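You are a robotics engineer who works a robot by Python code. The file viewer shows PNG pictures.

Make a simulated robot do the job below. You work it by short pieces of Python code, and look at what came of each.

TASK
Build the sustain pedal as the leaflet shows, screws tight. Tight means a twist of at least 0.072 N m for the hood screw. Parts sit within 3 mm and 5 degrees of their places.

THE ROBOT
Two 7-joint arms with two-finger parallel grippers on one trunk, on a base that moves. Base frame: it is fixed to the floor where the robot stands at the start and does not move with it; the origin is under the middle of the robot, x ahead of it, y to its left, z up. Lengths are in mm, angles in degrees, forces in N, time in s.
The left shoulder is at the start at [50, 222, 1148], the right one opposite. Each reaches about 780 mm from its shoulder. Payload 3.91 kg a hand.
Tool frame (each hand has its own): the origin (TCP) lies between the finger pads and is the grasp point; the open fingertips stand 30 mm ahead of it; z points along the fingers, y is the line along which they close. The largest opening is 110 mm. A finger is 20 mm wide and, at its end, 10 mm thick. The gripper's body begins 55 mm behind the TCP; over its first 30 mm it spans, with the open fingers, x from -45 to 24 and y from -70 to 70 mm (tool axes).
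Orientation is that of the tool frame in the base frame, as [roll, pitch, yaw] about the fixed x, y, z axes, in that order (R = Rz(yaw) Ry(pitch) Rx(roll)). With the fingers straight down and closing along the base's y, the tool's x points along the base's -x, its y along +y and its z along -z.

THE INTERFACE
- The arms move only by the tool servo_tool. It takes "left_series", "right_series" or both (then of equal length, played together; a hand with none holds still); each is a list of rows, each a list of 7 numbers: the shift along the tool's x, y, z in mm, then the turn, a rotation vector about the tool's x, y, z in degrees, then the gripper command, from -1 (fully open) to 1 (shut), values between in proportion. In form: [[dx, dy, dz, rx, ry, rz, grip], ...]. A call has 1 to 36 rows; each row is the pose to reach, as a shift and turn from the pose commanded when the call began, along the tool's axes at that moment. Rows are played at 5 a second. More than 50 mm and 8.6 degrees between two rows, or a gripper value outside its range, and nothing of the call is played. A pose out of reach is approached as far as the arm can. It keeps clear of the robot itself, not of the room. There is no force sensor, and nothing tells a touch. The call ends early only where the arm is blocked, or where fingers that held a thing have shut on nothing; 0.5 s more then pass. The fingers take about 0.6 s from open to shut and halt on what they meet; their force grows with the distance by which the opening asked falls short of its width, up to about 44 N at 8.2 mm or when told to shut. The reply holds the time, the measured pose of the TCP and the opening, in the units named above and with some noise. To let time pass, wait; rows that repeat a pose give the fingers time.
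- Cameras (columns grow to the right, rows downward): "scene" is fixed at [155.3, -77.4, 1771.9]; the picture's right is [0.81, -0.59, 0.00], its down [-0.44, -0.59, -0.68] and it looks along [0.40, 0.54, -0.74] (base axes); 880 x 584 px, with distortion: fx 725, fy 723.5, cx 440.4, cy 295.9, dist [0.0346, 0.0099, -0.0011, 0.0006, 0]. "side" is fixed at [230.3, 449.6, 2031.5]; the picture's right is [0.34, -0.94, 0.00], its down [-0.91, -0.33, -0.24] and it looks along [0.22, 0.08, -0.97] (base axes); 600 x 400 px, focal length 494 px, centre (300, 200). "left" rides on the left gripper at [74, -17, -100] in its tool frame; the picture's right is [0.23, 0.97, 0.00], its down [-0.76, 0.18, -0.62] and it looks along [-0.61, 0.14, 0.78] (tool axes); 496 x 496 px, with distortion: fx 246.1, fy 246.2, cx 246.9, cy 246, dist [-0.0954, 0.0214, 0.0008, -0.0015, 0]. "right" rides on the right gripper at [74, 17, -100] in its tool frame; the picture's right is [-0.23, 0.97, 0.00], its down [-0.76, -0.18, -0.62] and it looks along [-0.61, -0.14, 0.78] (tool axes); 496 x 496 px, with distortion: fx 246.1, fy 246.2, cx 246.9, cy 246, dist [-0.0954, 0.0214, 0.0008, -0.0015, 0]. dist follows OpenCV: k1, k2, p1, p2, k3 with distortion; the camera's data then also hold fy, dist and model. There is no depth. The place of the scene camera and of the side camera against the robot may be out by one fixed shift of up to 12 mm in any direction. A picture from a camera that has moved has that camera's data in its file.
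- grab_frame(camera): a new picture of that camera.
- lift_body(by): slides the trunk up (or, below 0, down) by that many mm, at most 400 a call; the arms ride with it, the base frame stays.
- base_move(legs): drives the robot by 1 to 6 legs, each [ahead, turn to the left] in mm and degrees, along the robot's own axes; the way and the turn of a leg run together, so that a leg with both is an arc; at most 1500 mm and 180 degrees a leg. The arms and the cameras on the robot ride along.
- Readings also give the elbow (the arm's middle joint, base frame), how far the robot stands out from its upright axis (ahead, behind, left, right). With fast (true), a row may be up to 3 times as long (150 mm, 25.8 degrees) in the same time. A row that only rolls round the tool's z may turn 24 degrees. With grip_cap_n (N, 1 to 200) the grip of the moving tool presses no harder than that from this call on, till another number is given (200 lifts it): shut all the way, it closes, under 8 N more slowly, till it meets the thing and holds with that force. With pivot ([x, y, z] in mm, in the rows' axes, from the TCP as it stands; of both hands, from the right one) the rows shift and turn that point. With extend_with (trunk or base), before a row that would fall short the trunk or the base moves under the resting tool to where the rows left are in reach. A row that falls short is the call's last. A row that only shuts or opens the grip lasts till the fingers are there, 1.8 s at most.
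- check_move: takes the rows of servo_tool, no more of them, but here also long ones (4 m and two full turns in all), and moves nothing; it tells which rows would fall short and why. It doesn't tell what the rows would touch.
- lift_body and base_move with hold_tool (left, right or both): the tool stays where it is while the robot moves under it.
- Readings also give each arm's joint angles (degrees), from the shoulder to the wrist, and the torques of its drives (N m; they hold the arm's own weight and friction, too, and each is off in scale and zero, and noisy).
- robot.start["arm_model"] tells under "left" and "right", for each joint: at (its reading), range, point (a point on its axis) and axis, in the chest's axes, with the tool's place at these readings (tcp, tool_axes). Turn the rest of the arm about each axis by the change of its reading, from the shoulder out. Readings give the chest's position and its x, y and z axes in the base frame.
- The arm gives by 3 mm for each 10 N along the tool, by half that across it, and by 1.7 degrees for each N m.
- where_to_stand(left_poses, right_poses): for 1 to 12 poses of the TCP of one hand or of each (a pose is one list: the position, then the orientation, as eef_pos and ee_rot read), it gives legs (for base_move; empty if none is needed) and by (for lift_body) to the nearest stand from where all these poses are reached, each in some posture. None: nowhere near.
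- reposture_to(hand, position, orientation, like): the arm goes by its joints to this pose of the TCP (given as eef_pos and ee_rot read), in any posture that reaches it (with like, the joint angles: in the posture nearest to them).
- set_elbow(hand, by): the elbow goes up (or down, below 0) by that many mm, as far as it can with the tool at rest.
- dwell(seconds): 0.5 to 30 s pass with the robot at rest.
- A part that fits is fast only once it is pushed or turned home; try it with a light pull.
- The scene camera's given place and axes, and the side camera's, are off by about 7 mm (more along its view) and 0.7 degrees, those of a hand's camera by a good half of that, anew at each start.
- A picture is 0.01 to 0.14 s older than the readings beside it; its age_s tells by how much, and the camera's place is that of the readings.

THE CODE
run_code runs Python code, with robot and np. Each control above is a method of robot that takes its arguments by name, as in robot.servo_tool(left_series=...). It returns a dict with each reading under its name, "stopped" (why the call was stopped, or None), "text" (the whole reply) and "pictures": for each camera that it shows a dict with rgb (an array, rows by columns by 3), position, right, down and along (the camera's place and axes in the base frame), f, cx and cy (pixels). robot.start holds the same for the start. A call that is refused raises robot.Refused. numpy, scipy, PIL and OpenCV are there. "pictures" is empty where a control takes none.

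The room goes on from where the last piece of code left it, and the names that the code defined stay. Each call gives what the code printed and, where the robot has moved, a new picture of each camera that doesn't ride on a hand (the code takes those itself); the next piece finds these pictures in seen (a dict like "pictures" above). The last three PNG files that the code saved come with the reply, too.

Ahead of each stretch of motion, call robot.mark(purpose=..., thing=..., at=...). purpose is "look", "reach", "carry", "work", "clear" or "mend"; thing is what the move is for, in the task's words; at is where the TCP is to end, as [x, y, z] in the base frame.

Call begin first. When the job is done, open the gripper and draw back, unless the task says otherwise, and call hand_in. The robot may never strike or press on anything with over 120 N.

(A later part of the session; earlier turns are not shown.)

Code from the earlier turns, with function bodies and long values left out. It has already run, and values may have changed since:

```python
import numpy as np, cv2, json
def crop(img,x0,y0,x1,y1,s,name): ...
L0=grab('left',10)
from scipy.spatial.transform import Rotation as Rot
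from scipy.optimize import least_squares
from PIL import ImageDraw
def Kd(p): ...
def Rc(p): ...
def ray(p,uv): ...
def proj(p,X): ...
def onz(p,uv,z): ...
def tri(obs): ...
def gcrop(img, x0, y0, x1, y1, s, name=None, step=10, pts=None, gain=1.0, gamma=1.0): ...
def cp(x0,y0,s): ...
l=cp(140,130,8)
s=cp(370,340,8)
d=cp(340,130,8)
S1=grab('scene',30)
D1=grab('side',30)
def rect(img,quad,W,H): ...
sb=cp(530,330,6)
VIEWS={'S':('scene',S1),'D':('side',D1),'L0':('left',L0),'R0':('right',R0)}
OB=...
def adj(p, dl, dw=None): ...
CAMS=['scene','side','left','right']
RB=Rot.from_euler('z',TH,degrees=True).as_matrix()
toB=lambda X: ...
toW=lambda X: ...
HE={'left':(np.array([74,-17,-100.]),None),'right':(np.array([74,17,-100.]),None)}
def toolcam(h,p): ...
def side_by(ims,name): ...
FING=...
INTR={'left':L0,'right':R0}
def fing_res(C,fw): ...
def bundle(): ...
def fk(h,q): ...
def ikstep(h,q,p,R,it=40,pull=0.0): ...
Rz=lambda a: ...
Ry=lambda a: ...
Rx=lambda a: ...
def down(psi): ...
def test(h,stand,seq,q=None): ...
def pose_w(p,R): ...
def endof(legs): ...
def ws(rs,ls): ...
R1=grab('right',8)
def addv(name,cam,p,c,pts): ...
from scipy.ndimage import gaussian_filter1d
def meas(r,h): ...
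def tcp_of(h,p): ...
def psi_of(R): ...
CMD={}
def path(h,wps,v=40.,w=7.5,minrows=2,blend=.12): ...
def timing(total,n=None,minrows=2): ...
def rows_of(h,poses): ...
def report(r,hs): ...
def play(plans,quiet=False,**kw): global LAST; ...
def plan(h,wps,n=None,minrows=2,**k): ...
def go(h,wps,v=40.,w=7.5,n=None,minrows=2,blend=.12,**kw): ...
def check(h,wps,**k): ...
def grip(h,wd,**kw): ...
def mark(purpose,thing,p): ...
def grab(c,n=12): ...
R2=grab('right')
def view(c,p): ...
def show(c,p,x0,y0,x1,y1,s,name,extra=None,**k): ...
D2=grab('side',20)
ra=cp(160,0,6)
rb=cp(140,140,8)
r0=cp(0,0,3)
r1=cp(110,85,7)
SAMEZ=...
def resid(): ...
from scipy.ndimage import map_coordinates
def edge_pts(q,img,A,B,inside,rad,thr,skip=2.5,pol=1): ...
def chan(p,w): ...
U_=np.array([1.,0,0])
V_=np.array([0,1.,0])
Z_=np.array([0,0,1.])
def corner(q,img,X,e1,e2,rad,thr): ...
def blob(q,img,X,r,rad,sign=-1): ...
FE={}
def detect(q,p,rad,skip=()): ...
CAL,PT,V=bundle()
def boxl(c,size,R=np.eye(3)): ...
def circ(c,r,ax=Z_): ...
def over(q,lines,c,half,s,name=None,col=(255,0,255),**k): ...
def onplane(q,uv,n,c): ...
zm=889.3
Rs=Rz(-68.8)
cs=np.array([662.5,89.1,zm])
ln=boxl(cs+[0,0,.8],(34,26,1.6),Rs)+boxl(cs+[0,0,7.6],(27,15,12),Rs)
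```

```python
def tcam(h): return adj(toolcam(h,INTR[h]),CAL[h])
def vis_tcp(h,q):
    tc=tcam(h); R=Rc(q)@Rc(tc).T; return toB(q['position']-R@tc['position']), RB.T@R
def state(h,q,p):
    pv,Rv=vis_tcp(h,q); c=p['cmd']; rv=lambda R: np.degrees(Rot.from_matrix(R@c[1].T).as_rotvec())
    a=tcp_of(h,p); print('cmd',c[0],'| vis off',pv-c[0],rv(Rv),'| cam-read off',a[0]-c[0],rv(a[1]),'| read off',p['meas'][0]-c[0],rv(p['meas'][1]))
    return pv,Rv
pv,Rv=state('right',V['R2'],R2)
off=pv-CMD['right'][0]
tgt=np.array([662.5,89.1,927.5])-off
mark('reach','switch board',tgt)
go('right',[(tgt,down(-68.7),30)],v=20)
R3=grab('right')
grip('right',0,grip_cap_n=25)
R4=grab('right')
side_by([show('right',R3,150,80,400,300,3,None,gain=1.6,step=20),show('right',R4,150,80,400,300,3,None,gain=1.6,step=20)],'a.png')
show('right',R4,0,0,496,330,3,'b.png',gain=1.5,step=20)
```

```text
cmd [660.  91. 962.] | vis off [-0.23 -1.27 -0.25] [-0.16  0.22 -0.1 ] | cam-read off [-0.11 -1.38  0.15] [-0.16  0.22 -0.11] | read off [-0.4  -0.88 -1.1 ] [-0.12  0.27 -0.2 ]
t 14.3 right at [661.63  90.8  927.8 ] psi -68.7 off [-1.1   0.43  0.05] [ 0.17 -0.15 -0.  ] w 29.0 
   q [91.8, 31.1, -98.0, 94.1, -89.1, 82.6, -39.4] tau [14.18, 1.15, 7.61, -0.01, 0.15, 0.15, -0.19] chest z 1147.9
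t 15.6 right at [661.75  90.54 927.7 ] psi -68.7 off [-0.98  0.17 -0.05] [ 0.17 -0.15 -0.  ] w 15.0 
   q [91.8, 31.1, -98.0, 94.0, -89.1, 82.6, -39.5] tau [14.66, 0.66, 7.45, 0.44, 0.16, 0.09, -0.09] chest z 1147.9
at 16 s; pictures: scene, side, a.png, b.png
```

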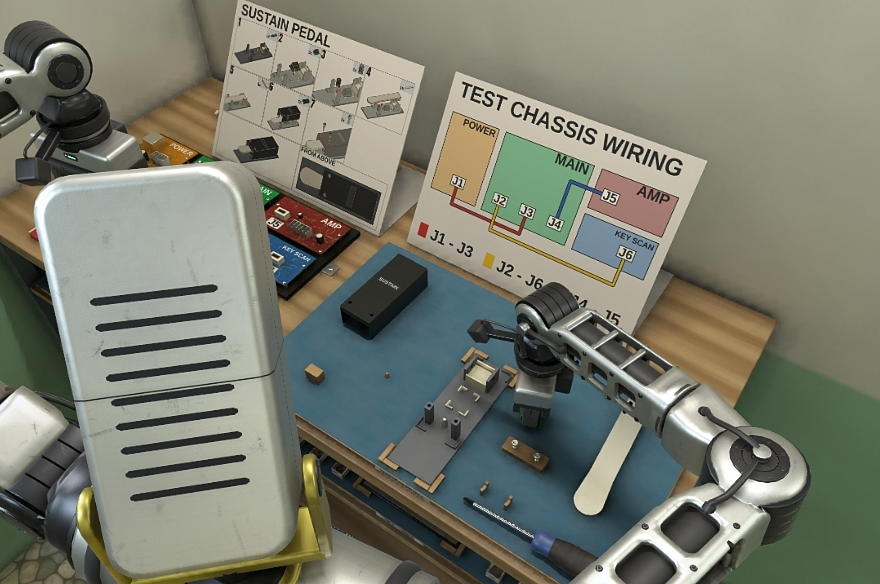

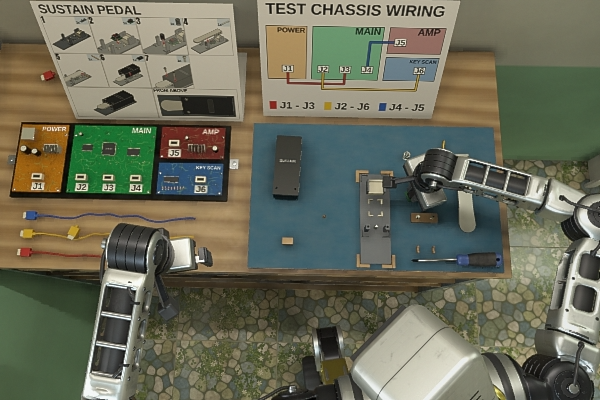

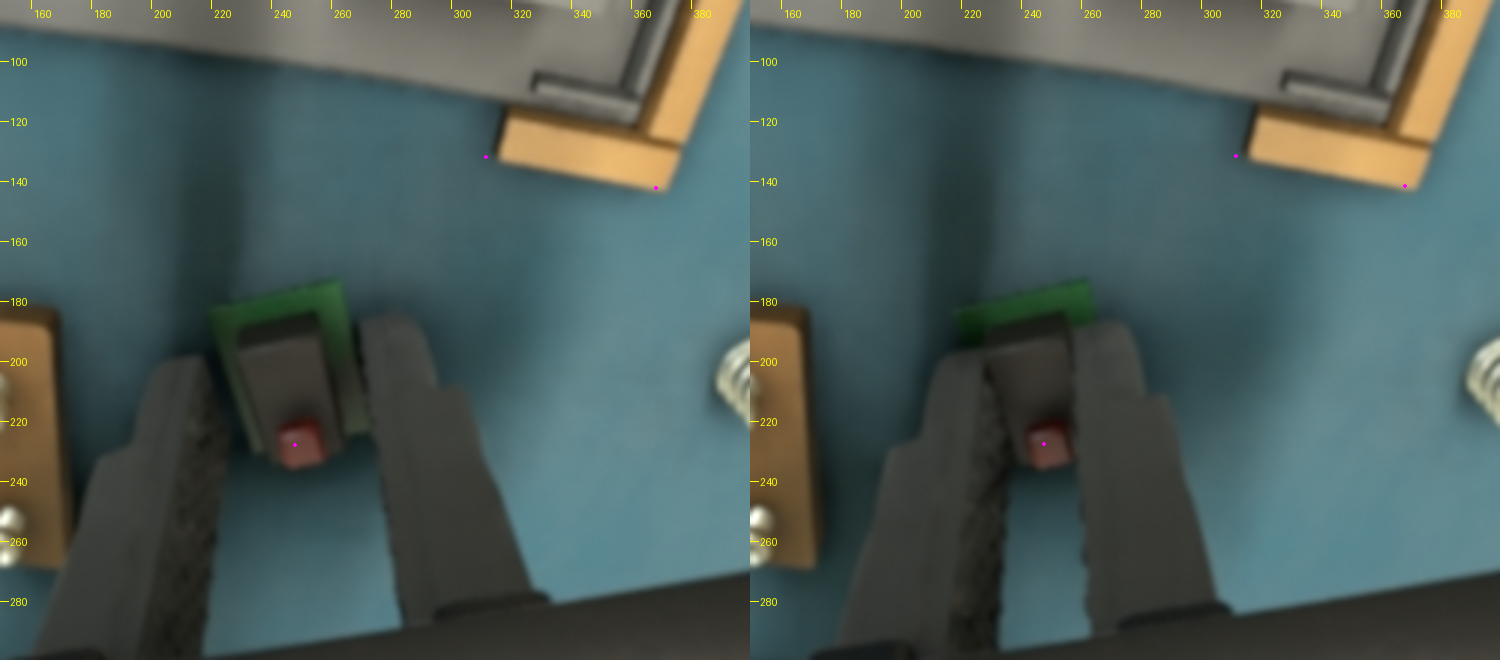

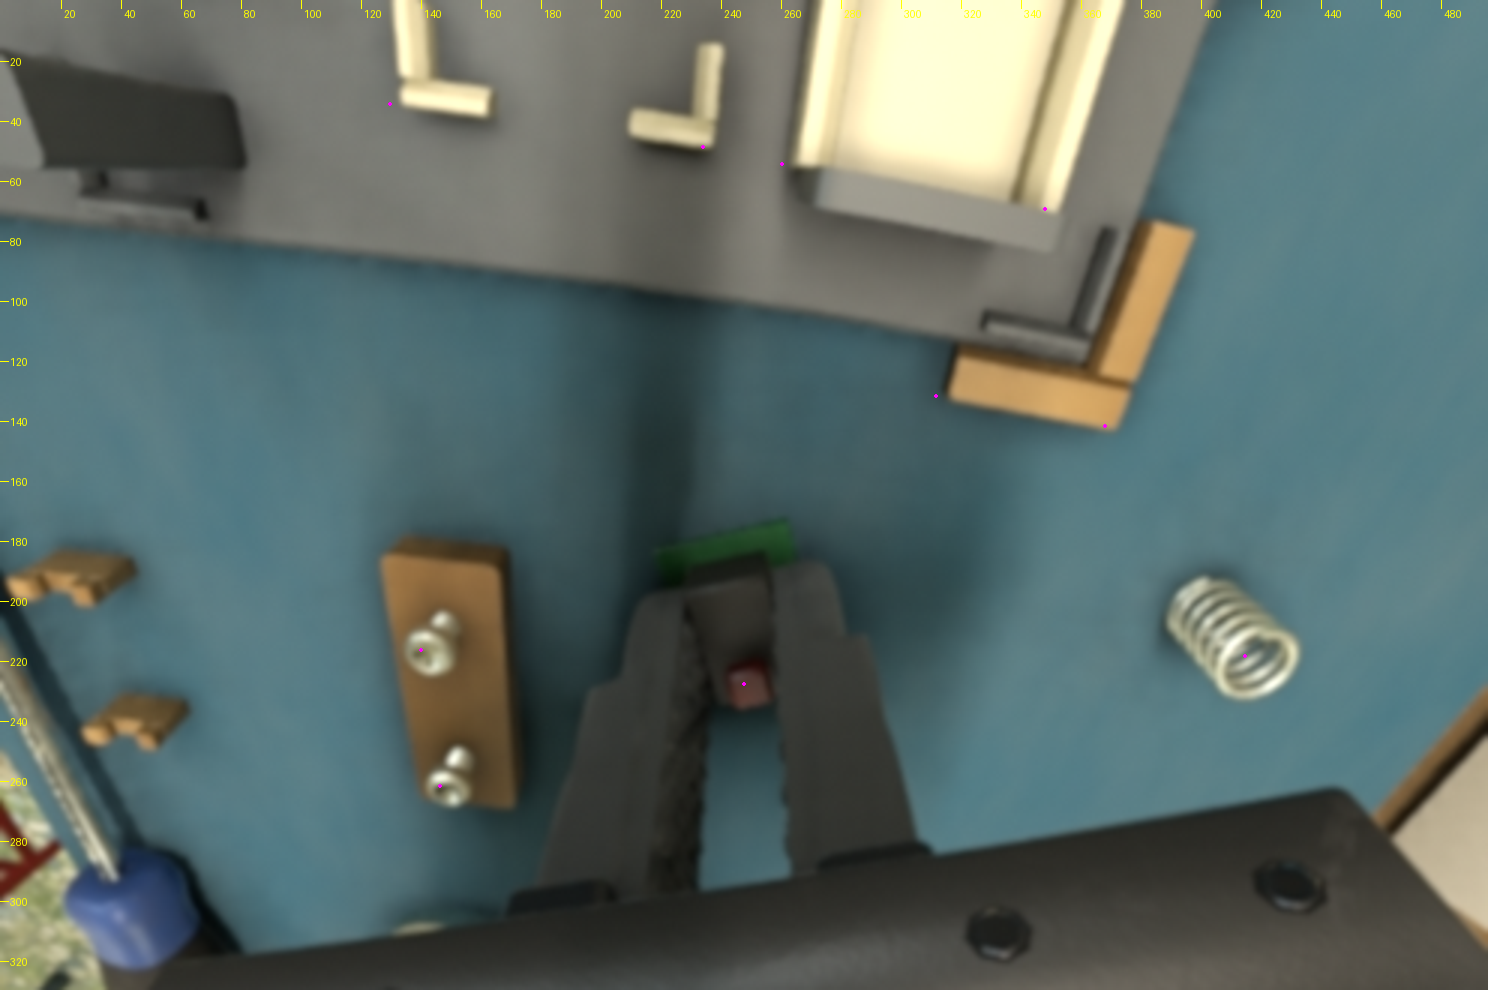

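```python
def vc(u): return 181.14-(u-576)*.0042
def mirror(X):
    X=np.array(X,float); n=np.array([.0042,1,0]); return X-2*(X[1]-vc(X[0]))*n
for nm,su,sv in (('NR',1,1),('NL',1,-1),('FR',-1,1),('FL',-1,-1)):
    FE['cr'+nm]=('c',su*U_*10,sv*V_*10,(.5,.5,0),10)
def fill():
    for a,b in (('crNL','crNR'),('crFL','crFR'),('jigFL','jigFR')): PT.setdefault(a,toW(mirror(toB(PT[b]))))
    PT.setdefault('jigFR3',PT['jigFR']+toW(V_*30.7)); PT.setdefault('jigFL3',PT['jigFL']-toW(V_*30.7))
fill()
def fitpose(h,p,obs):
    X=np.array([PT[n] for n in obs]); uv=np.array(list(obs.values()))
    f=lambda w: np.r_[((proj(adj(p,CAL[h],w),X)-uv)/.3).ravel(),w/[1,1,1,.06,.06,.06]]
    w=least_squares(f,np.zeros(6),loss='soft_l1',f_scale=2).x
    return adj(p,CAL[h],w),w
def locate(name,h,p,man=None,skip=(),keep=True):
    man=man or {}; q=fitpose(h,p,man)[0] if man else adj(p,CAL[h])
    for rad in ((2.5,1.8) if man else (4.5,2.5,1.8)):
        o={**man,**detect(q,p,rad,skip)}
        if not o: print('nothing found'); return q
        q,w=fitpose(h,p,o)
    print(name,'w',w,{n:tuple(np.round(proj(q,PT[n])-uv,1).tolist()) for n,uv in o.items()})
    if keep:
        VIEWS[name]=(h,p)
        for n in OB: OB[n].pop(name,None)
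        for n,uv in o.items(): OB.setdefault(n,{})[name]=uv
    V[name]=q; state(h,q,p); return q
q=locate('R4','right',R4,{'scL':r0(429,652),'scR':r0(448,789),'spring':r0(1257,665),'jigFR':r0(1116,431)})
pv,Rv=vis_tcp('right',q)
bc=toB(onz(q,[r0(652,550),r0(789,519)],zm+1.5)); print(bc, bc.mean(0)+Rs@[17,0,0])
SWT=Rv.T@(bc.mean(0)+Rs@[17,0,-1.5]-pv); print('switch bottom centre in tool',SWT)
Rp=down(-180.25); tgt=np.array([627.85,180.93,893.7])-Rp@SWT; print(tgt)
p0=CMD['right'][0]
wp=[(p0+[0,0,50],down(-80),0),(tgt+[0,0,52],down(-172),0),(tgt+[0,0,16],Rp,0)]
mark('carry','switch board',tgt)
go('right',wp,v=25)
R5=grab('right')
show('right',R5,0,0,496,330,3,'a.png',gain=1.4,step=20)
q=locate('R5','right',R5)
```

```text
R4 w [-1.44 -0.4  -0.67 -0.02  0.12  0.08] {'scL': (0.0, 0.3), 'scR': (-0.3, 0.1), 'spring': (-0.8, -1.3), 'jigFR': (0.1, -0.0), 'jigFR2': (-0.0, 0.1), 'jigFR3': (0.3, -0.8), 'crNR': (-0.3, 0.2), 'crFR': (0.9, 0.2)}
cmd [662.73  90.37 927.75] | vis off [-0.65  0.1  -0.01] [ 0.17 -0.15  0.01] | cam-read off [ 0.93 -0.03  0.7 ] [ 0.15 -0.27 -0.08] | read off [-0.98  0.17 -0.05] [ 0.17 -0.15 -0.  ]
[[643.65 100.04 890.8 ]
 [668.51 109.76 890.8 ]] [662.23  89.05 890.8 ]
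switch bottom centre in tool [-1.45 -0.51 38.43]
[629.3  180.41 932.13]
t 19.8 right at [629.02 182.52 948.9 ] psi 180.0 off [-0.28  2.11  0.77] [-0.   -0.1   0.25] w 15.0 
   q [96.0, 16.0, -99.4, 89.3, -84.2, 82.3, 81.4] tau [14.7, 1.37, 7.43, -0.52, 0.12, 0.09, -0.15] chest z 1147.9
R5 w [ 2.01 -0.34 -0.1  -0.   -0.   -0.07] {'jigFR2': (-0.2, 0.4), 'jigFR3': (-1.2, 0.3), 'jigFL': (0.1, -0.3), 'jigFL2': (-0.3, -0.2), 'jigFL3': (0.6, -0.8), 'crFR': (0.3, 0.2), 'crFL': (0.2, 0.2)}
cmd [629.3  180.41 948.13] | vis off [ 1.45 -0.57  0.09] [-0.11 -0.03  0.12] | cam-read off [-0.36  0.33  0.2 ] [-0.11 -0.03  0.19] | read off [-0.28  2.11  0.77] [-0.   -0.1   0.25]
at 20 s; pictures: scene, side, a.png
```

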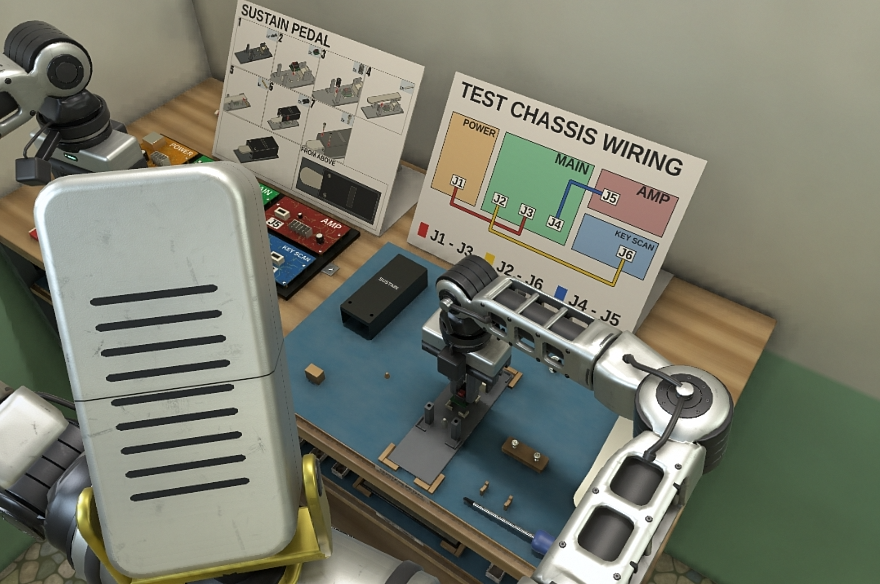

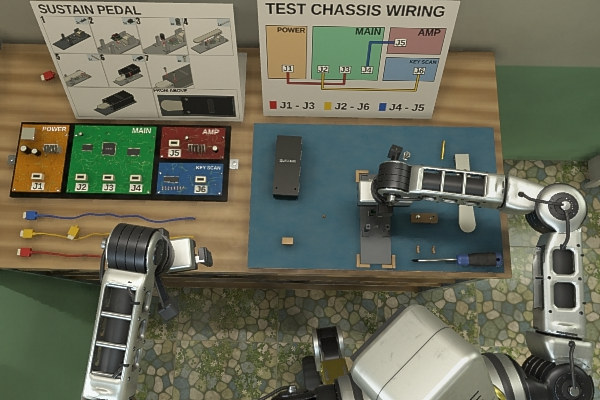

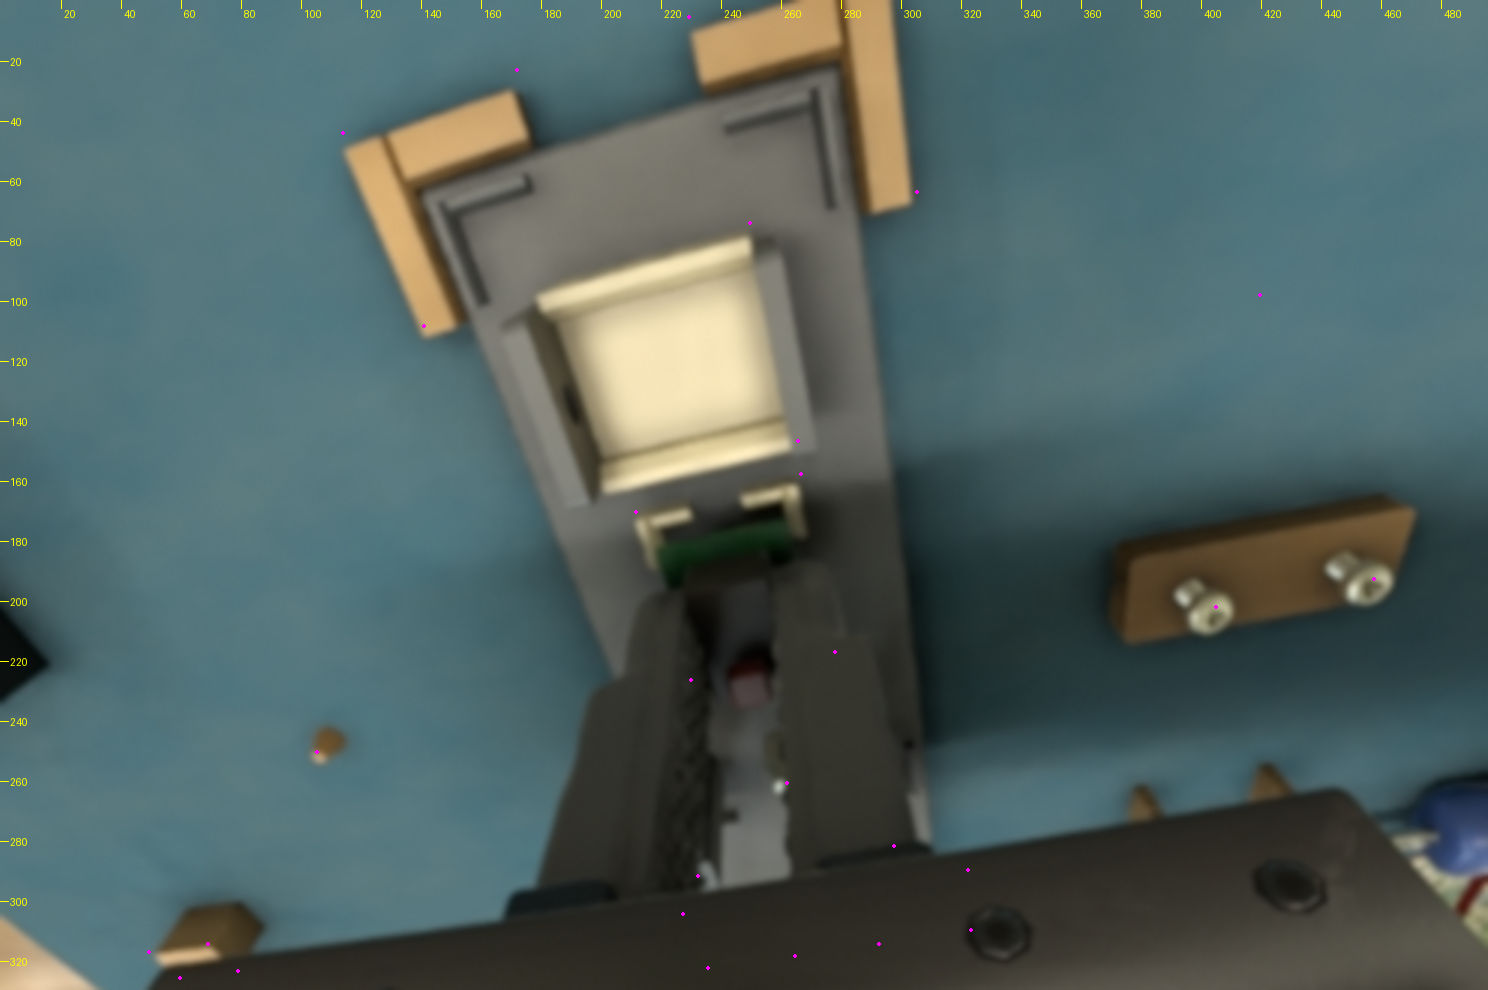

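```python
for k,xy in {'cone':(319,757),'scL':(1210,613),'scR':(1369,585)}.items(): OB[k]['R5']=r0(*xy)
FE['sdFR']=('c',-U_*3.5,V_*16,(.5,.5,0),10); FE.pop('sdFR')
for k in ('sdFR','sdNR','red'): OB.pop(k,None)
WS={}; FW=np.zeros(3); COFF={'left':np.zeros(3),'right':np.zeros(3)}; EPOCH={'left':0,'right':0}
def fproj(K,d,R,pos,X):
    Y=(X-pos)@R; x=Y[:,0]/Y[:,2]; y=Y[:,1]/Y[:,2]; r2=x*x+y*y; k=1+d[0]*r2+d[1]*r2*r2
    return np.c_[K[0,0]*(x*k+2*d[2]*x*y+d[3]*(r2+2*x*x))+K[0,2],K[1,1]*(y*k+d[2]*(r2+2*y*y)+2*d[3]*x*y)+K[1,2]]
rod=lambda v: cv2.Rodrigues(np.radians(v))[0]
rlog=lambda R: np.degrees(cv2.Rodrigues(R)[0].ravel()) if np.trace(R)<2.99 else np.degrees(np.array([R[2,1]-R[1,2],R[0,2]-R[2,0],R[1,0]-R[0,1]])/2)
def bundle2(verbose=True):
    global CAL,FW
    names=[n for n in OB if OB[n]]; vs=list(VIEWS); hv=[v for v in vs if VIEWS[v][0] in('left','right')]
    X0=np.array([PT[n] if n in PT else tri([(V[v],uv) for v,uv in OB[n].items()])[0] for n in names])
    oW=33; oX=oW+6*len(hv)
    x0=np.r_[np.ravel([CAL[c] for c in CAMS]),FW,COFF['left'],COFF['right'],np.ravel([WS.get(v,np.zeros(6)) for v in hv]),X0.ravel()]
    blocks=[]
    def add(idx,f): blocks.append((np.array(idx,int),f))
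    add(range(12,27),lambda y: fing_res(np.r_[np.zeros(12),y[:12]].reshape(4,6),y[12:]))
    add(range(24),lambda y: y/np.array([7,7,8,.5,.5,.5]*2+[2.2,2.2,4,.25,.25,.25]*2)); add(range(27,33),lambda y:y/1.5)
    add(range(oX,len(x0)),lambda y:(y-X0.ravel())/5)
    for v in vs:
        c,p=VIEWS[v]; K,dd=Kd(p); R0_=Rc(p); idx=[i for i,n in enumerate(names) if v in OB[n]]; uv=np.array([OB[names[i]][v] for i in idx]); ci=CAMS.index(c)
        sg=np.array([.22 if names[i] in FE else .4 for i in idx])[:,None]
        ii=list(range(6*ci,6*ci+6))+[oX+3*i+k for i in idx for k in range(3)]; m=len(ii)
        if v in hv: ii+=list(range(oW+6*hv.index(v),oW+6*hv.index(v)+6))+list(range(27+3*(ci-2),30+3*(ci-2)))
        def f(y,c=c,p=p,K=K,dd=dd,R0_=R0_,uv=uv,m=m,sg=sg):
            pos=p['position']+R0_@y[:3]; R=R0_@rod(y[3:6]); ex=[]
            if len(y)>m:
                w=y[m:m+6]; Rw=rod(w[3:]); pos=pos+w[:3]; R=Rw@R; ex=[w/[.8,.8,.8,.07,.07,.07]]
                if 'cmd' in p:
                    Rt=Rw@R0_@HE[c][1].T; pt=toB(p['position']+w[:3]-Rt@HE[c][0]); Rt=RB.T@Rt
                    ex+=[(pt-p['meas'][0])/.8,rlog(Rt@p['meas'][1].T)/.07]
                    if not p.get('nocmd'): ex+=[(pt-p['cmd'][0]-y[m+6:])/[.6,.6,.35]]
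            return np.concatenate([((fproj(K,dd,R,pos,y[6:m].reshape(-1,3))-uv)/sg).ravel()]+ex)
        add(ii,f)
    groups=[[n for n in names if n.startswith(k)] for k in('mat','jig','post','blk','hoodH','cr','sc')]
    for g in groups:
        if len(g)>1: add([oX+3*names.index(n)+2 for n in g],lambda z:(z-z.mean())/.08)
    def F(x): return np.concatenate([f(x[i]) for i,f in blocks])
    def J(x):
        o=[]
        for i,f in blocks:
            y=x[i]; r=f(y); M=np.zeros((len(r),len(x)))
            for k in range(len(i)):
                y2=y.copy(); y2[k]+=1e-4; M[:,i[k]]=(f(y2)-r)/1e-4
            o.append(M)
        return np.vstack(o)
    x=x0
    for it in range(8):
        r=F(x); w=(1+(r/2)**2)**-.25; dx=np.linalg.lstsq(J(x)*w[:,None],-r*w,rcond=None)[0]; x=x+dx
        if np.abs(dx).max()<.01: break
    CAL=dict(zip(CAMS,x[:24].reshape(4,6))); FW=x[24:27]; COFF['left']=x[27:30]; COFF['right']=x[30:33]
    for i,v in enumerate(hv): WS[v]=x[oW+6*i:oW+6*i+6]
    for i,n in enumerate(names): PT[n]=x[oX+3*i:oX+3*i+3]
    for v,(c,p) in VIEWS.items(): V[v]=adj(p,CAL[c],WS.get(v))
    print('chi2 %.0f of %d'%((F(x)**2).sum(),len(r)-len(x)-3*len(names)),'L',CAL['left'],'R',CAL['right'],'fw',FW,'coff',COFF)
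bundle2(); resid()
for v in ('R2','R4','R5'): state('right',V[v],VIEWS[v][1])
gcrop(R5['rgb'],130,20,310,210,7,'a.png',gain=1.3)
```

```text
chi2 147 of 228 L [-2.48  1.26 -2.58 -0.05  0.07  0.06] R [ 1.3   0.57  6.25 -0.19 -0.35  0.02] fw [-0.28  0.74  0.09] coff {'left': array([-0.,  0., -0.]), 'right': array([-0.26, -0.16, -0.05])}
postR    [575.68 159.7  933.68] 
postL    [575.83 203.78 933.67] 
jigNR    [486.73 137.17 896.16] 
jigNL    [487.14 226.92 896.16] 
jigFR    [720.21 136.52 896.15] 
cone     [606.21 301.49 898.51] 
matNL    [483.12 478.99 889.82] 
matFL    [840.47 476.8  889.82] 
matFR    [ 839.11 -116.3   889.82] 
matNR    [ 481.88 -113.36  889.81] 
blkNL    [536.38 399.05 910.52] 
blkNR    [536.3  374.55 910.51] 
blkFR    [551.67 374.55 910.51] 
blkFL    [551.66 399.02 910.52] 
hoodHR0  [662.01 370.82 931.57] 
hoodHL0  [664.05 414.78 931.57] 
Traceback (most recent call last):
  File "code25", line 58, in <module>
    bundle2(); resid()
               ~~~~~^^
  File "code20", line 16, in resid
    for n in PT: print('%-8s'%n,toB(PT[n]),' '.join('%s%s'%(v,np.round(proj(V[v],PT[n])-uv,1)) for v,uv in OB[n].items() if np.abs(proj(V[v],PT[n])-uv).max()>.6))
                                                                                                           ~~^^^
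KeyError: 'red'
at 20 s; pictures: none, as the robot has not moved
```

```python
for k in ('sdFR','sdNR','red'): PT.pop(k,None)
def resid(only=None):
    for n in OB:
        if only and not n.startswith(only): continue
        print('%-8s'%n,toB(PT[n]),' '.join('%s%s'%(v,np.round(proj(V[v],PT[n])-uv,1)) for v,uv in OB[n].items() if np.abs(proj(V[v],PT[n])-uv).max()>.6))
resid(('cr','jig','peg','sc','spr'))
for v in ('R2','R4','R5'): state('right',V[v],VIEWS[v][1])
gcrop(R5['rgb'],130,20,310,210,7,'a.png',gain=1.3)
```

```text
jigNR    [486.73 137.17 896.16] 
jigNL    [487.14 226.92 896.16] 
jigFR    [720.21 136.52 896.15] 
peg      [580.57 181.65 913.2 ] 
spring   [756.36 105.1  912.67] 
jigFR2   [689.78 136.5  896.15] 
crNR     [606.7  164.77 901.06] 
crFR     [648.19 164.73 901.1 ] 
scL      [605.46  84.03 909.78] 
scR      [605.19  49.87 909.79] 
jigNR2   [517.69 137.15 896.16] 
jigNR3   [486.91 168.02 896.16] 
jigNL2   [517.64 226.82 896.15] 
jigNL3   [487.17 196.33 896.15] 
jigFL2   [690.03 226.19 896.15] 
jigFR3   [720.14 166.82 896.18] 
jigFL    [720.32 226.12 896.16] 
jigFL3   [720.25 195.66 896.16] 
crFL     [648.24 198.39 901.08] 
cmd [660.  91. 962.] | vis off [-0.4  -1.06 -0.27] [-0.15  0.23 -0.16] | cam-read off [-0.11 -1.38  0.15] [-0.16  0.22 -0.11] | read off [-0.4  -0.88 -1.1 ] [-0.12  0.27 -0.2 ]
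cmd [662.73  90.37 927.75] | vis off [-0.82  0.33 -0.12] [ 0.16 -0.15 -0.03] | cam-read off [ 0.93 -0.03  0.7 ] [ 0.15 -0.27 -0.08] | read off [-0.98  0.17 -0.05] [ 0.17 -0.15 -0.  ]
cmd [629.3  180.41 948.13] | vis off [0.46 0.07 0.26] [-0.06 -0.08  0.19] | cam-read off [-0.36  0.33  0.2 ] [-0.11 -0.03  0.19] | read off [-0.28  2.11  0.77] [-0.   -0.1   0.25]
at 20 s; pictures: a.png
```

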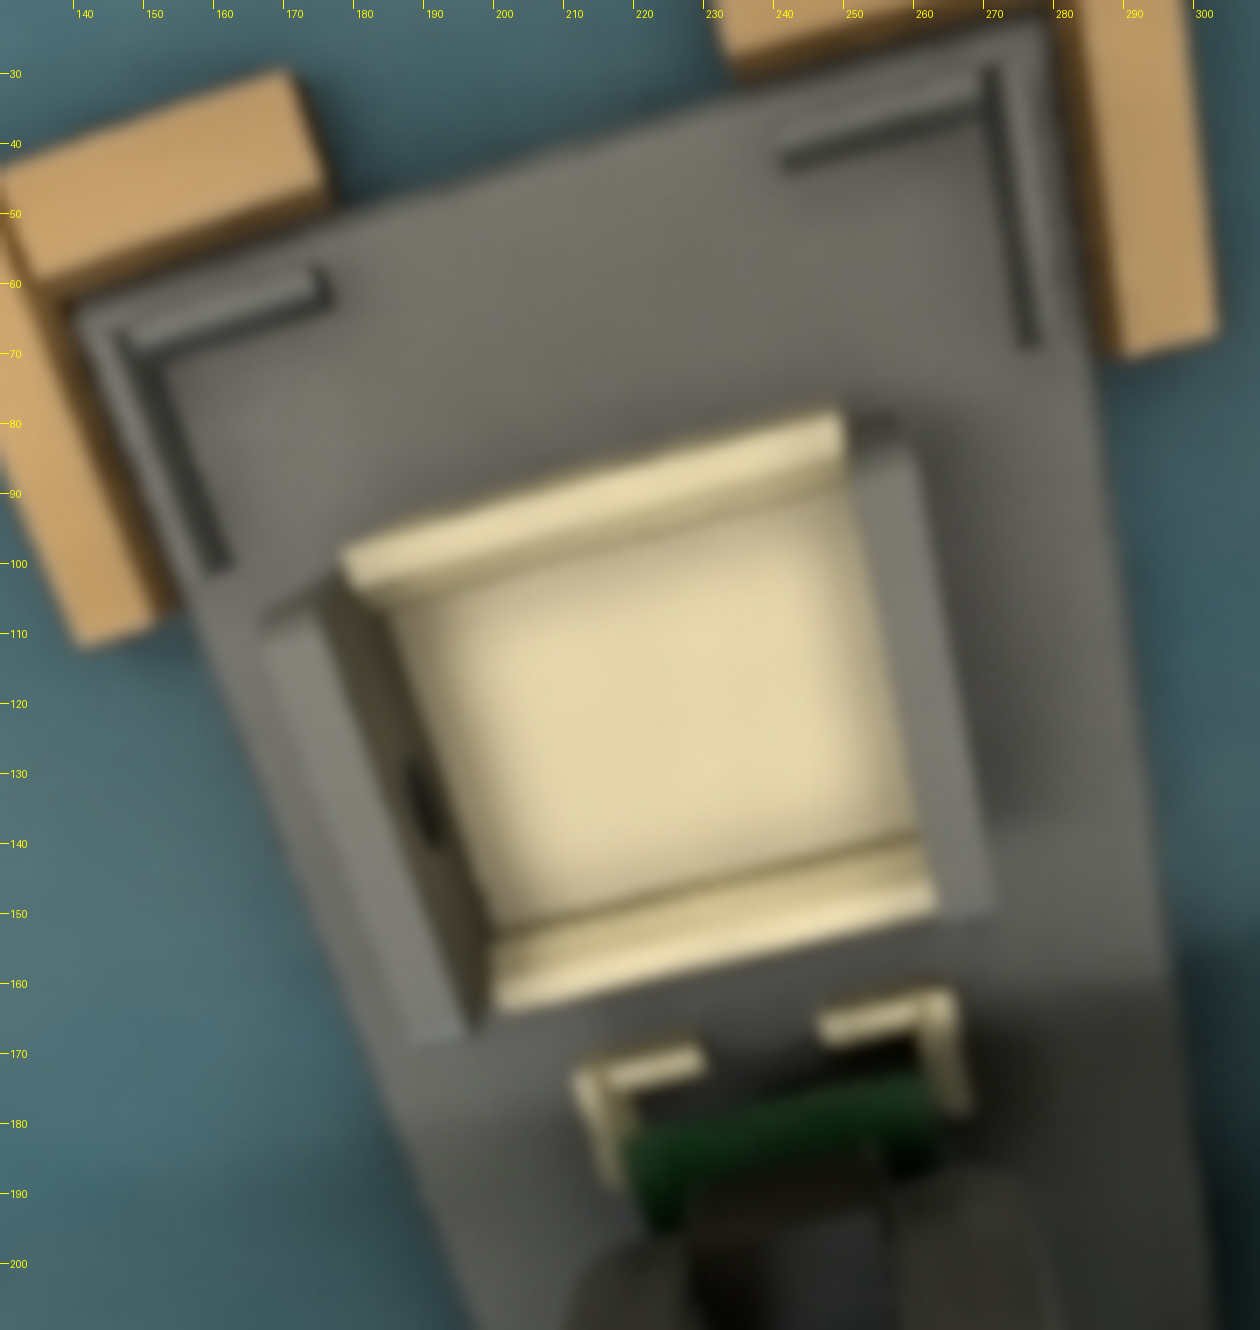

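```python
zm=890.; zp=894.
def vc(u): return 181.72-(u-576)*.003
q=V['R4']; pv,Rv=vis_tcp('right',q)
bc=toB(onz(q,[r0(652,550),r0(789,519)],zm+1.5))
SWT=Rv.T@(bc.mean(0)+Rs@[17,0,-1.5]-pv); print(SWT)
pv,Rv=vis_tcp('right',V['R5']); now=pv+Rv@SWT; print('switch now',now)
tgt=CMD['right'][0]+np.array([627.45,181.57,zp-1.2])-now; print(tgt)
go('right',[(tgt+[0,0,8],Rp,0),(tgt,Rp,0)],v=7)
R6=grab('right'); q=locate('R6','right',R6,keep=False)
pv,Rv=vis_tcp('right',q); print('switch',pv+Rv@SWT)
S3=grab('scene')
side_by([gcrop(R6['rgb'],180,140,310,260,6,gain=1.8),gcrop(S3['rgb'],420,360,500,440,9,gain=1.5)],'a.png')
```

```text
[-0.97 -0.42 37.63]
switch now [628.84 180.86 910.76]
[627.91 181.12 930.17]
t 21.1 right at [626.45 181.81 933.1 ] psi -179.9 off [-1.46  0.7   2.93] [-0.1  -0.2   0.35] w 15.0 
   q [94.4, 15.7, -100.5, 89.3, -85.7, 80.9, 81.8] tau [11.58, 0.35, 5.4, -0.01, 0.11, -0.14, -0.13] chest z 1148.0
R6 w [ 1.38 -0.69  0.12 -0.01 -0.01 -0.02] {'jigFR2': (0.1, 0.2), 'jigFL': (-0.0, -0.0), 'jigFL2': (0.1, 0.1), 'jigFL3': (0.0, -0.1), 'crFR': (-0.0, -0.1), 'crFL': (-0.1, -0.0)}
cmd [627.91 181.12 930.17] | vis off [ 0.08 -0.03  2.38] [-0.04 -0.12  0.24] | cam-read off [-1.02  1.05  2.28] [-0.03 -0.11  0.26] | read off [-1.46  0.7   2.93] [-0.1  -0.2   0.35]
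switch [627.1  181.48 894.93]
at 21 s; pictures: scene, side, a.png
```

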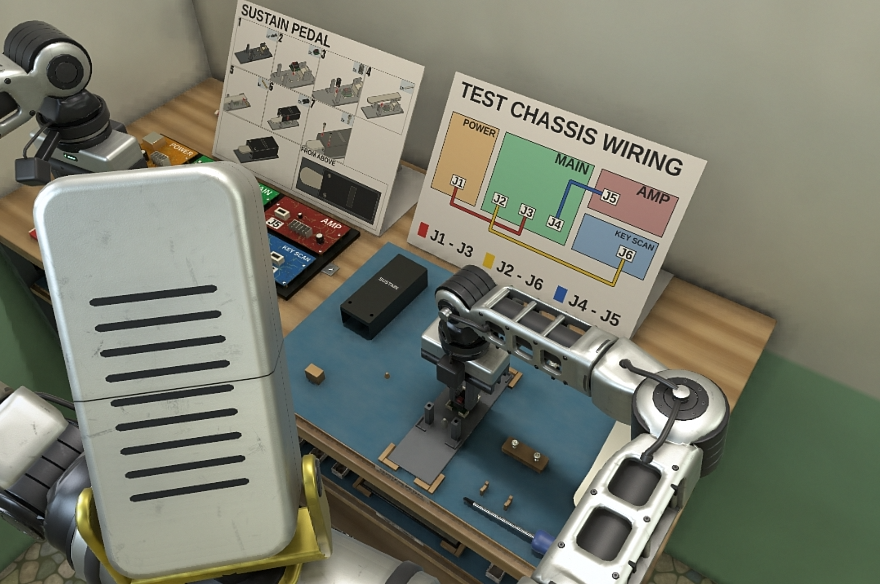

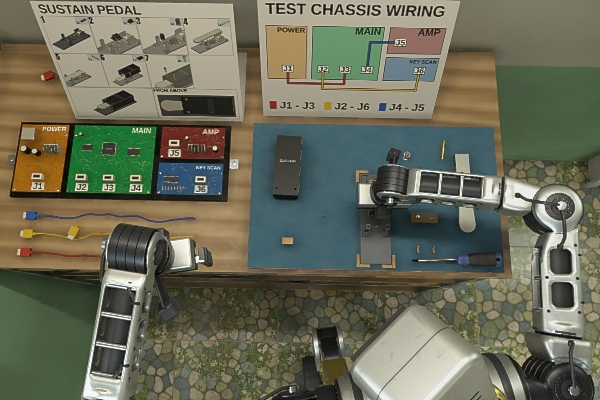

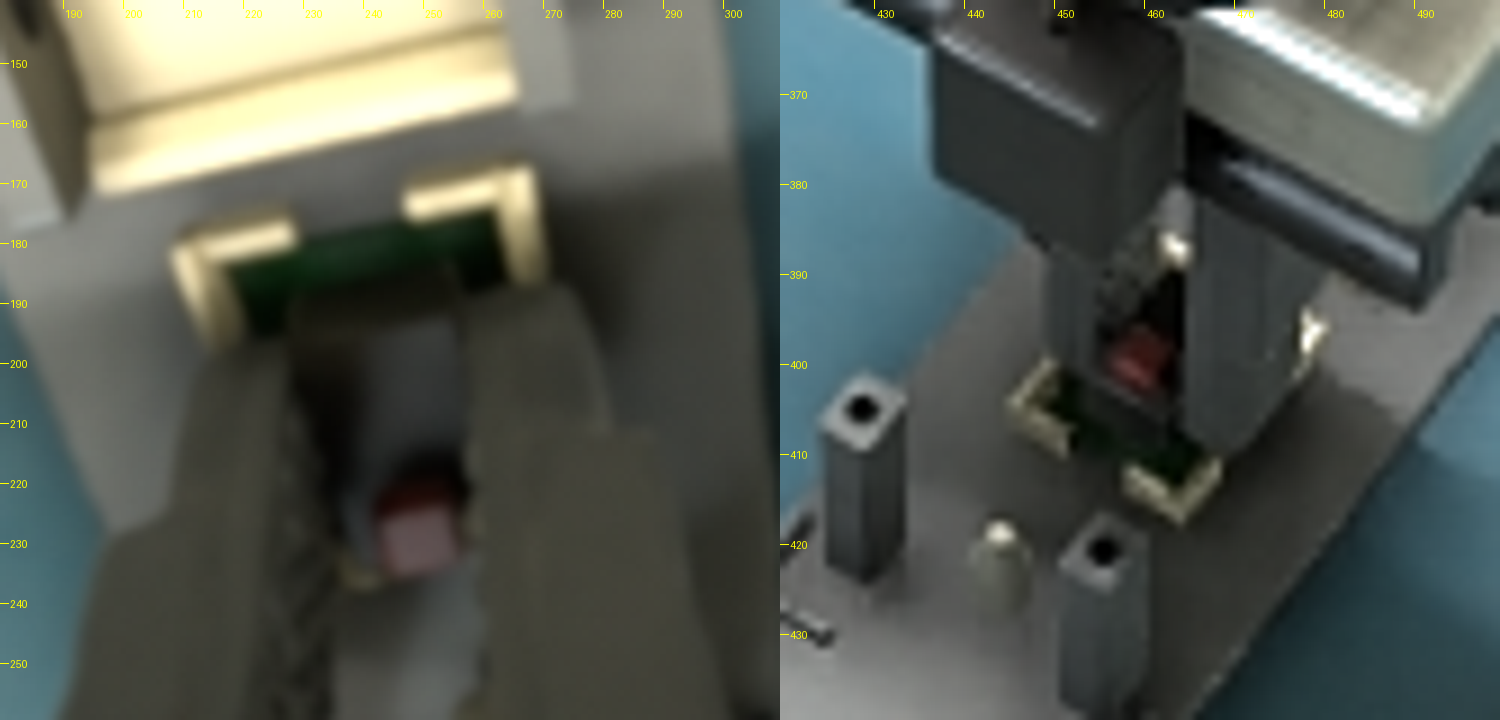

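```python
def edge_off(q,A,B,dirn,w=(.33,.34,.33),rad=2.5,pol=0,thr=2):
    """offset (mm along dirn) of the picture edge from bench segment A-B"""
    A=np.array(A,float);B=np.array(B,float);dirn=np.array(dirn,float)
    pts,n=edge_pts(q,chan(q,w),A,B,-dirn,rad,thr,skip=1,pol=pol)
    if len(pts)<2: return None
    nn=np.cross(B-A,dirn); nn/=np.linalg.norm(nn); X=onplane(q,pts,nn,A@nn); e=(B-A)/np.linalg.norm(B-A)
    dd=(X-A)@dirn; t=(X-(A+B)/2)@e; g=np.ones(len(t),bool)
    for i in range(3):
        c=np.polyfit(t[g],dd[g],1); rr=dd-np.polyval(c,t); g=np.abs(rr)<=max(2.5*np.median(np.abs(rr))*1.48,.05)
    return np.array([c[1],np.degrees(c[0]),rr[g].std(),g.sum()/n])
for v in ('R2','R4'):
    print(v,'top far edge',edge_off(V[v],(581.7,156,933.7),(581.7,163,933.7),U_),'near',edge_off(V[v],(569.7,156,933.7),(569.7,163,933.7),U_),'foot z',edge_off(V[v],(581.7,156,894.5),(581.7,163,894.5),Z_))
for v in ('R1','L0','S'):
    print(v,[ (edge_off(V[v],(569.7,y-3.5,933.7),(569.7,y+3.5,933.7),U_,rad=1.5),edge_off(V[v],(569.7,y-3.5,894.5),(569.7,y+3.5,894.5),Z_,rad=1.5)) for y in (159.7,203.8)])
for v in ('R2','R4','R5','R6','R1','L0','S'):
    print(v,'plate R',edge_off(V[v],(650,145.5,894.5),(685,145.4,894.5),V_,w=(1,0,-1)),'L',edge_off(V[v],(650,217.5,894.5),(685,217.4,894.5),V_,w=(1,0,-1)),toB(V[v]['position']))
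```

```text
R2 top far edge [0.05 0.28 0.02 1.  ] near [-0.06 -0.01  0.04  1.  ] foot z [ 1.7  -1.72  0.11  1.  ]
R4 top far edge [0.06 0.05 0.02 0.94] near None foot z [1.55 0.65 0.02 0.95]
R1 [(array([-0.23, -3.74,  0.09,  1.  ]), array([1.37, 2.96, 0.09, 1.  ])), (array([-0.36, -0.69,  0.09,  1.  ]), array([ 2.13, -6.12,  0.15,  1.  ]))]
L0 [(array([-0.42,  0.65,  0.06,  1.  ]), array([1.15, 1.5 , 0.  , 1.  ])), (array([-0.21, -1.43,  0.08,  1.  ]), array([ 1.52, -1.35,  0.  ,  1.  ]))]
S [(array([-0.01, -0.21,  0.09,  1.  ]), array([ 1.17, -3.96,  0.11,  1.  ])), (array([0.12, 3.38, 0.07, 1.  ]), array([ 1.25, -7.86,  0.11,  1.  ]))]
R2 plate R [-0.17 -0.18  0.04  0.95] L None [ 647.72  160.72 1057.06]
R4 plate R [-0.23 -0.08  0.03  1.  ] L None [ 652.55  161.44 1023.27]
R5 plate R [-0.18 -0.12  0.06  1.  ] L [-0.   -0.44  0.04  0.98] [ 699.08  163.22 1043.97]
R6 plate R [-0.19  0.04  0.04  0.97] L [ 0.01 -0.37  0.04  1.  ] [ 697.27  163.85 1028.17]
R1 plate R [-0.04 -0.38  0.14  1.  ] L [0.17 0.73 0.18 1.  ] [ 445.41  222.56 1235.2 ]
L0 plate R [0.09 0.04 0.1  1.  ] L [0.14 0.82 0.09 1.  ] [ 373.59  272.22 1296.97]
S plate R [-1.23 -0.31  0.09  1.  ] L [-0.24 -0.01  0.12  1.  ] [ 126.73 -126.22 1765.65]
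at 21 s; pictures: none, as the robot has not moved
```

```python
zm=890.1; zp=895.1
sp=np.array([756.4,105.1,zm])
p0=CMD['right'][0]
mark('clear','switch board',p0+[0,0,50])
play({'right':[(p0+[0,0,2],Rp,24)]},quiet=True)
mark('reach','spring',sp+[0,0,44])
go('right',[(p0+[0,0,62],down(-176),30),(sp+[0,0,100],down(-98),34),(sp+[0,0,66],down(-90.2),34)],v=30)
R7=grab('right'); q=locate('R7','right',R7)
ln=circ(sp,7.5)+circ(sp+[0,0,23],7.5)
side_by([over(V[v],ln,sp+[0,0,12],h,520/2/h,gain=1.2) for v,h in (('R7',26),('R4',32),('S',16))],'a.png')
gcrop(R7['rgb'],0,0,496,330,3,'b.png',gain=1.3,step=20)
```

```text
t 25.4 right at [755.42 105.77 956.  ] psi -90.2 off [-0.98  0.67 -0.1 ] [-0.1  0.2 -0. ] w 32.6 
   q [92.3, 18.6, -94.8, 62.5, -86.1, 87.6, -37.1] tau [16.78, 0.95, 6.43, 0.69, 0.1, -0.02, -0.12] chest z 1147.9
R7 w [ 0.59  0.8   0.09  0.01 -0.01  0.01] {'jigFR': (0.0, -0.1), 'jigFR2': (0.2, 0.1), 'jigFR3': (-0.0, 0.1), 'jigFL3': (-0.1, -0.1)}
cmd [756.4 105.1 956.1] | vis off [-0.54  0.17 -0.24] [-0.24  0.21  0.02] | cam-read off [-1.39 -0.4  -0.32] [-0.24  0.22  0.01] | read off [-0.98  0.67 -0.1 ] [-0.1  0.2 -0. ]
at 25 s; pictures: scene, side, a.png, b.png
```

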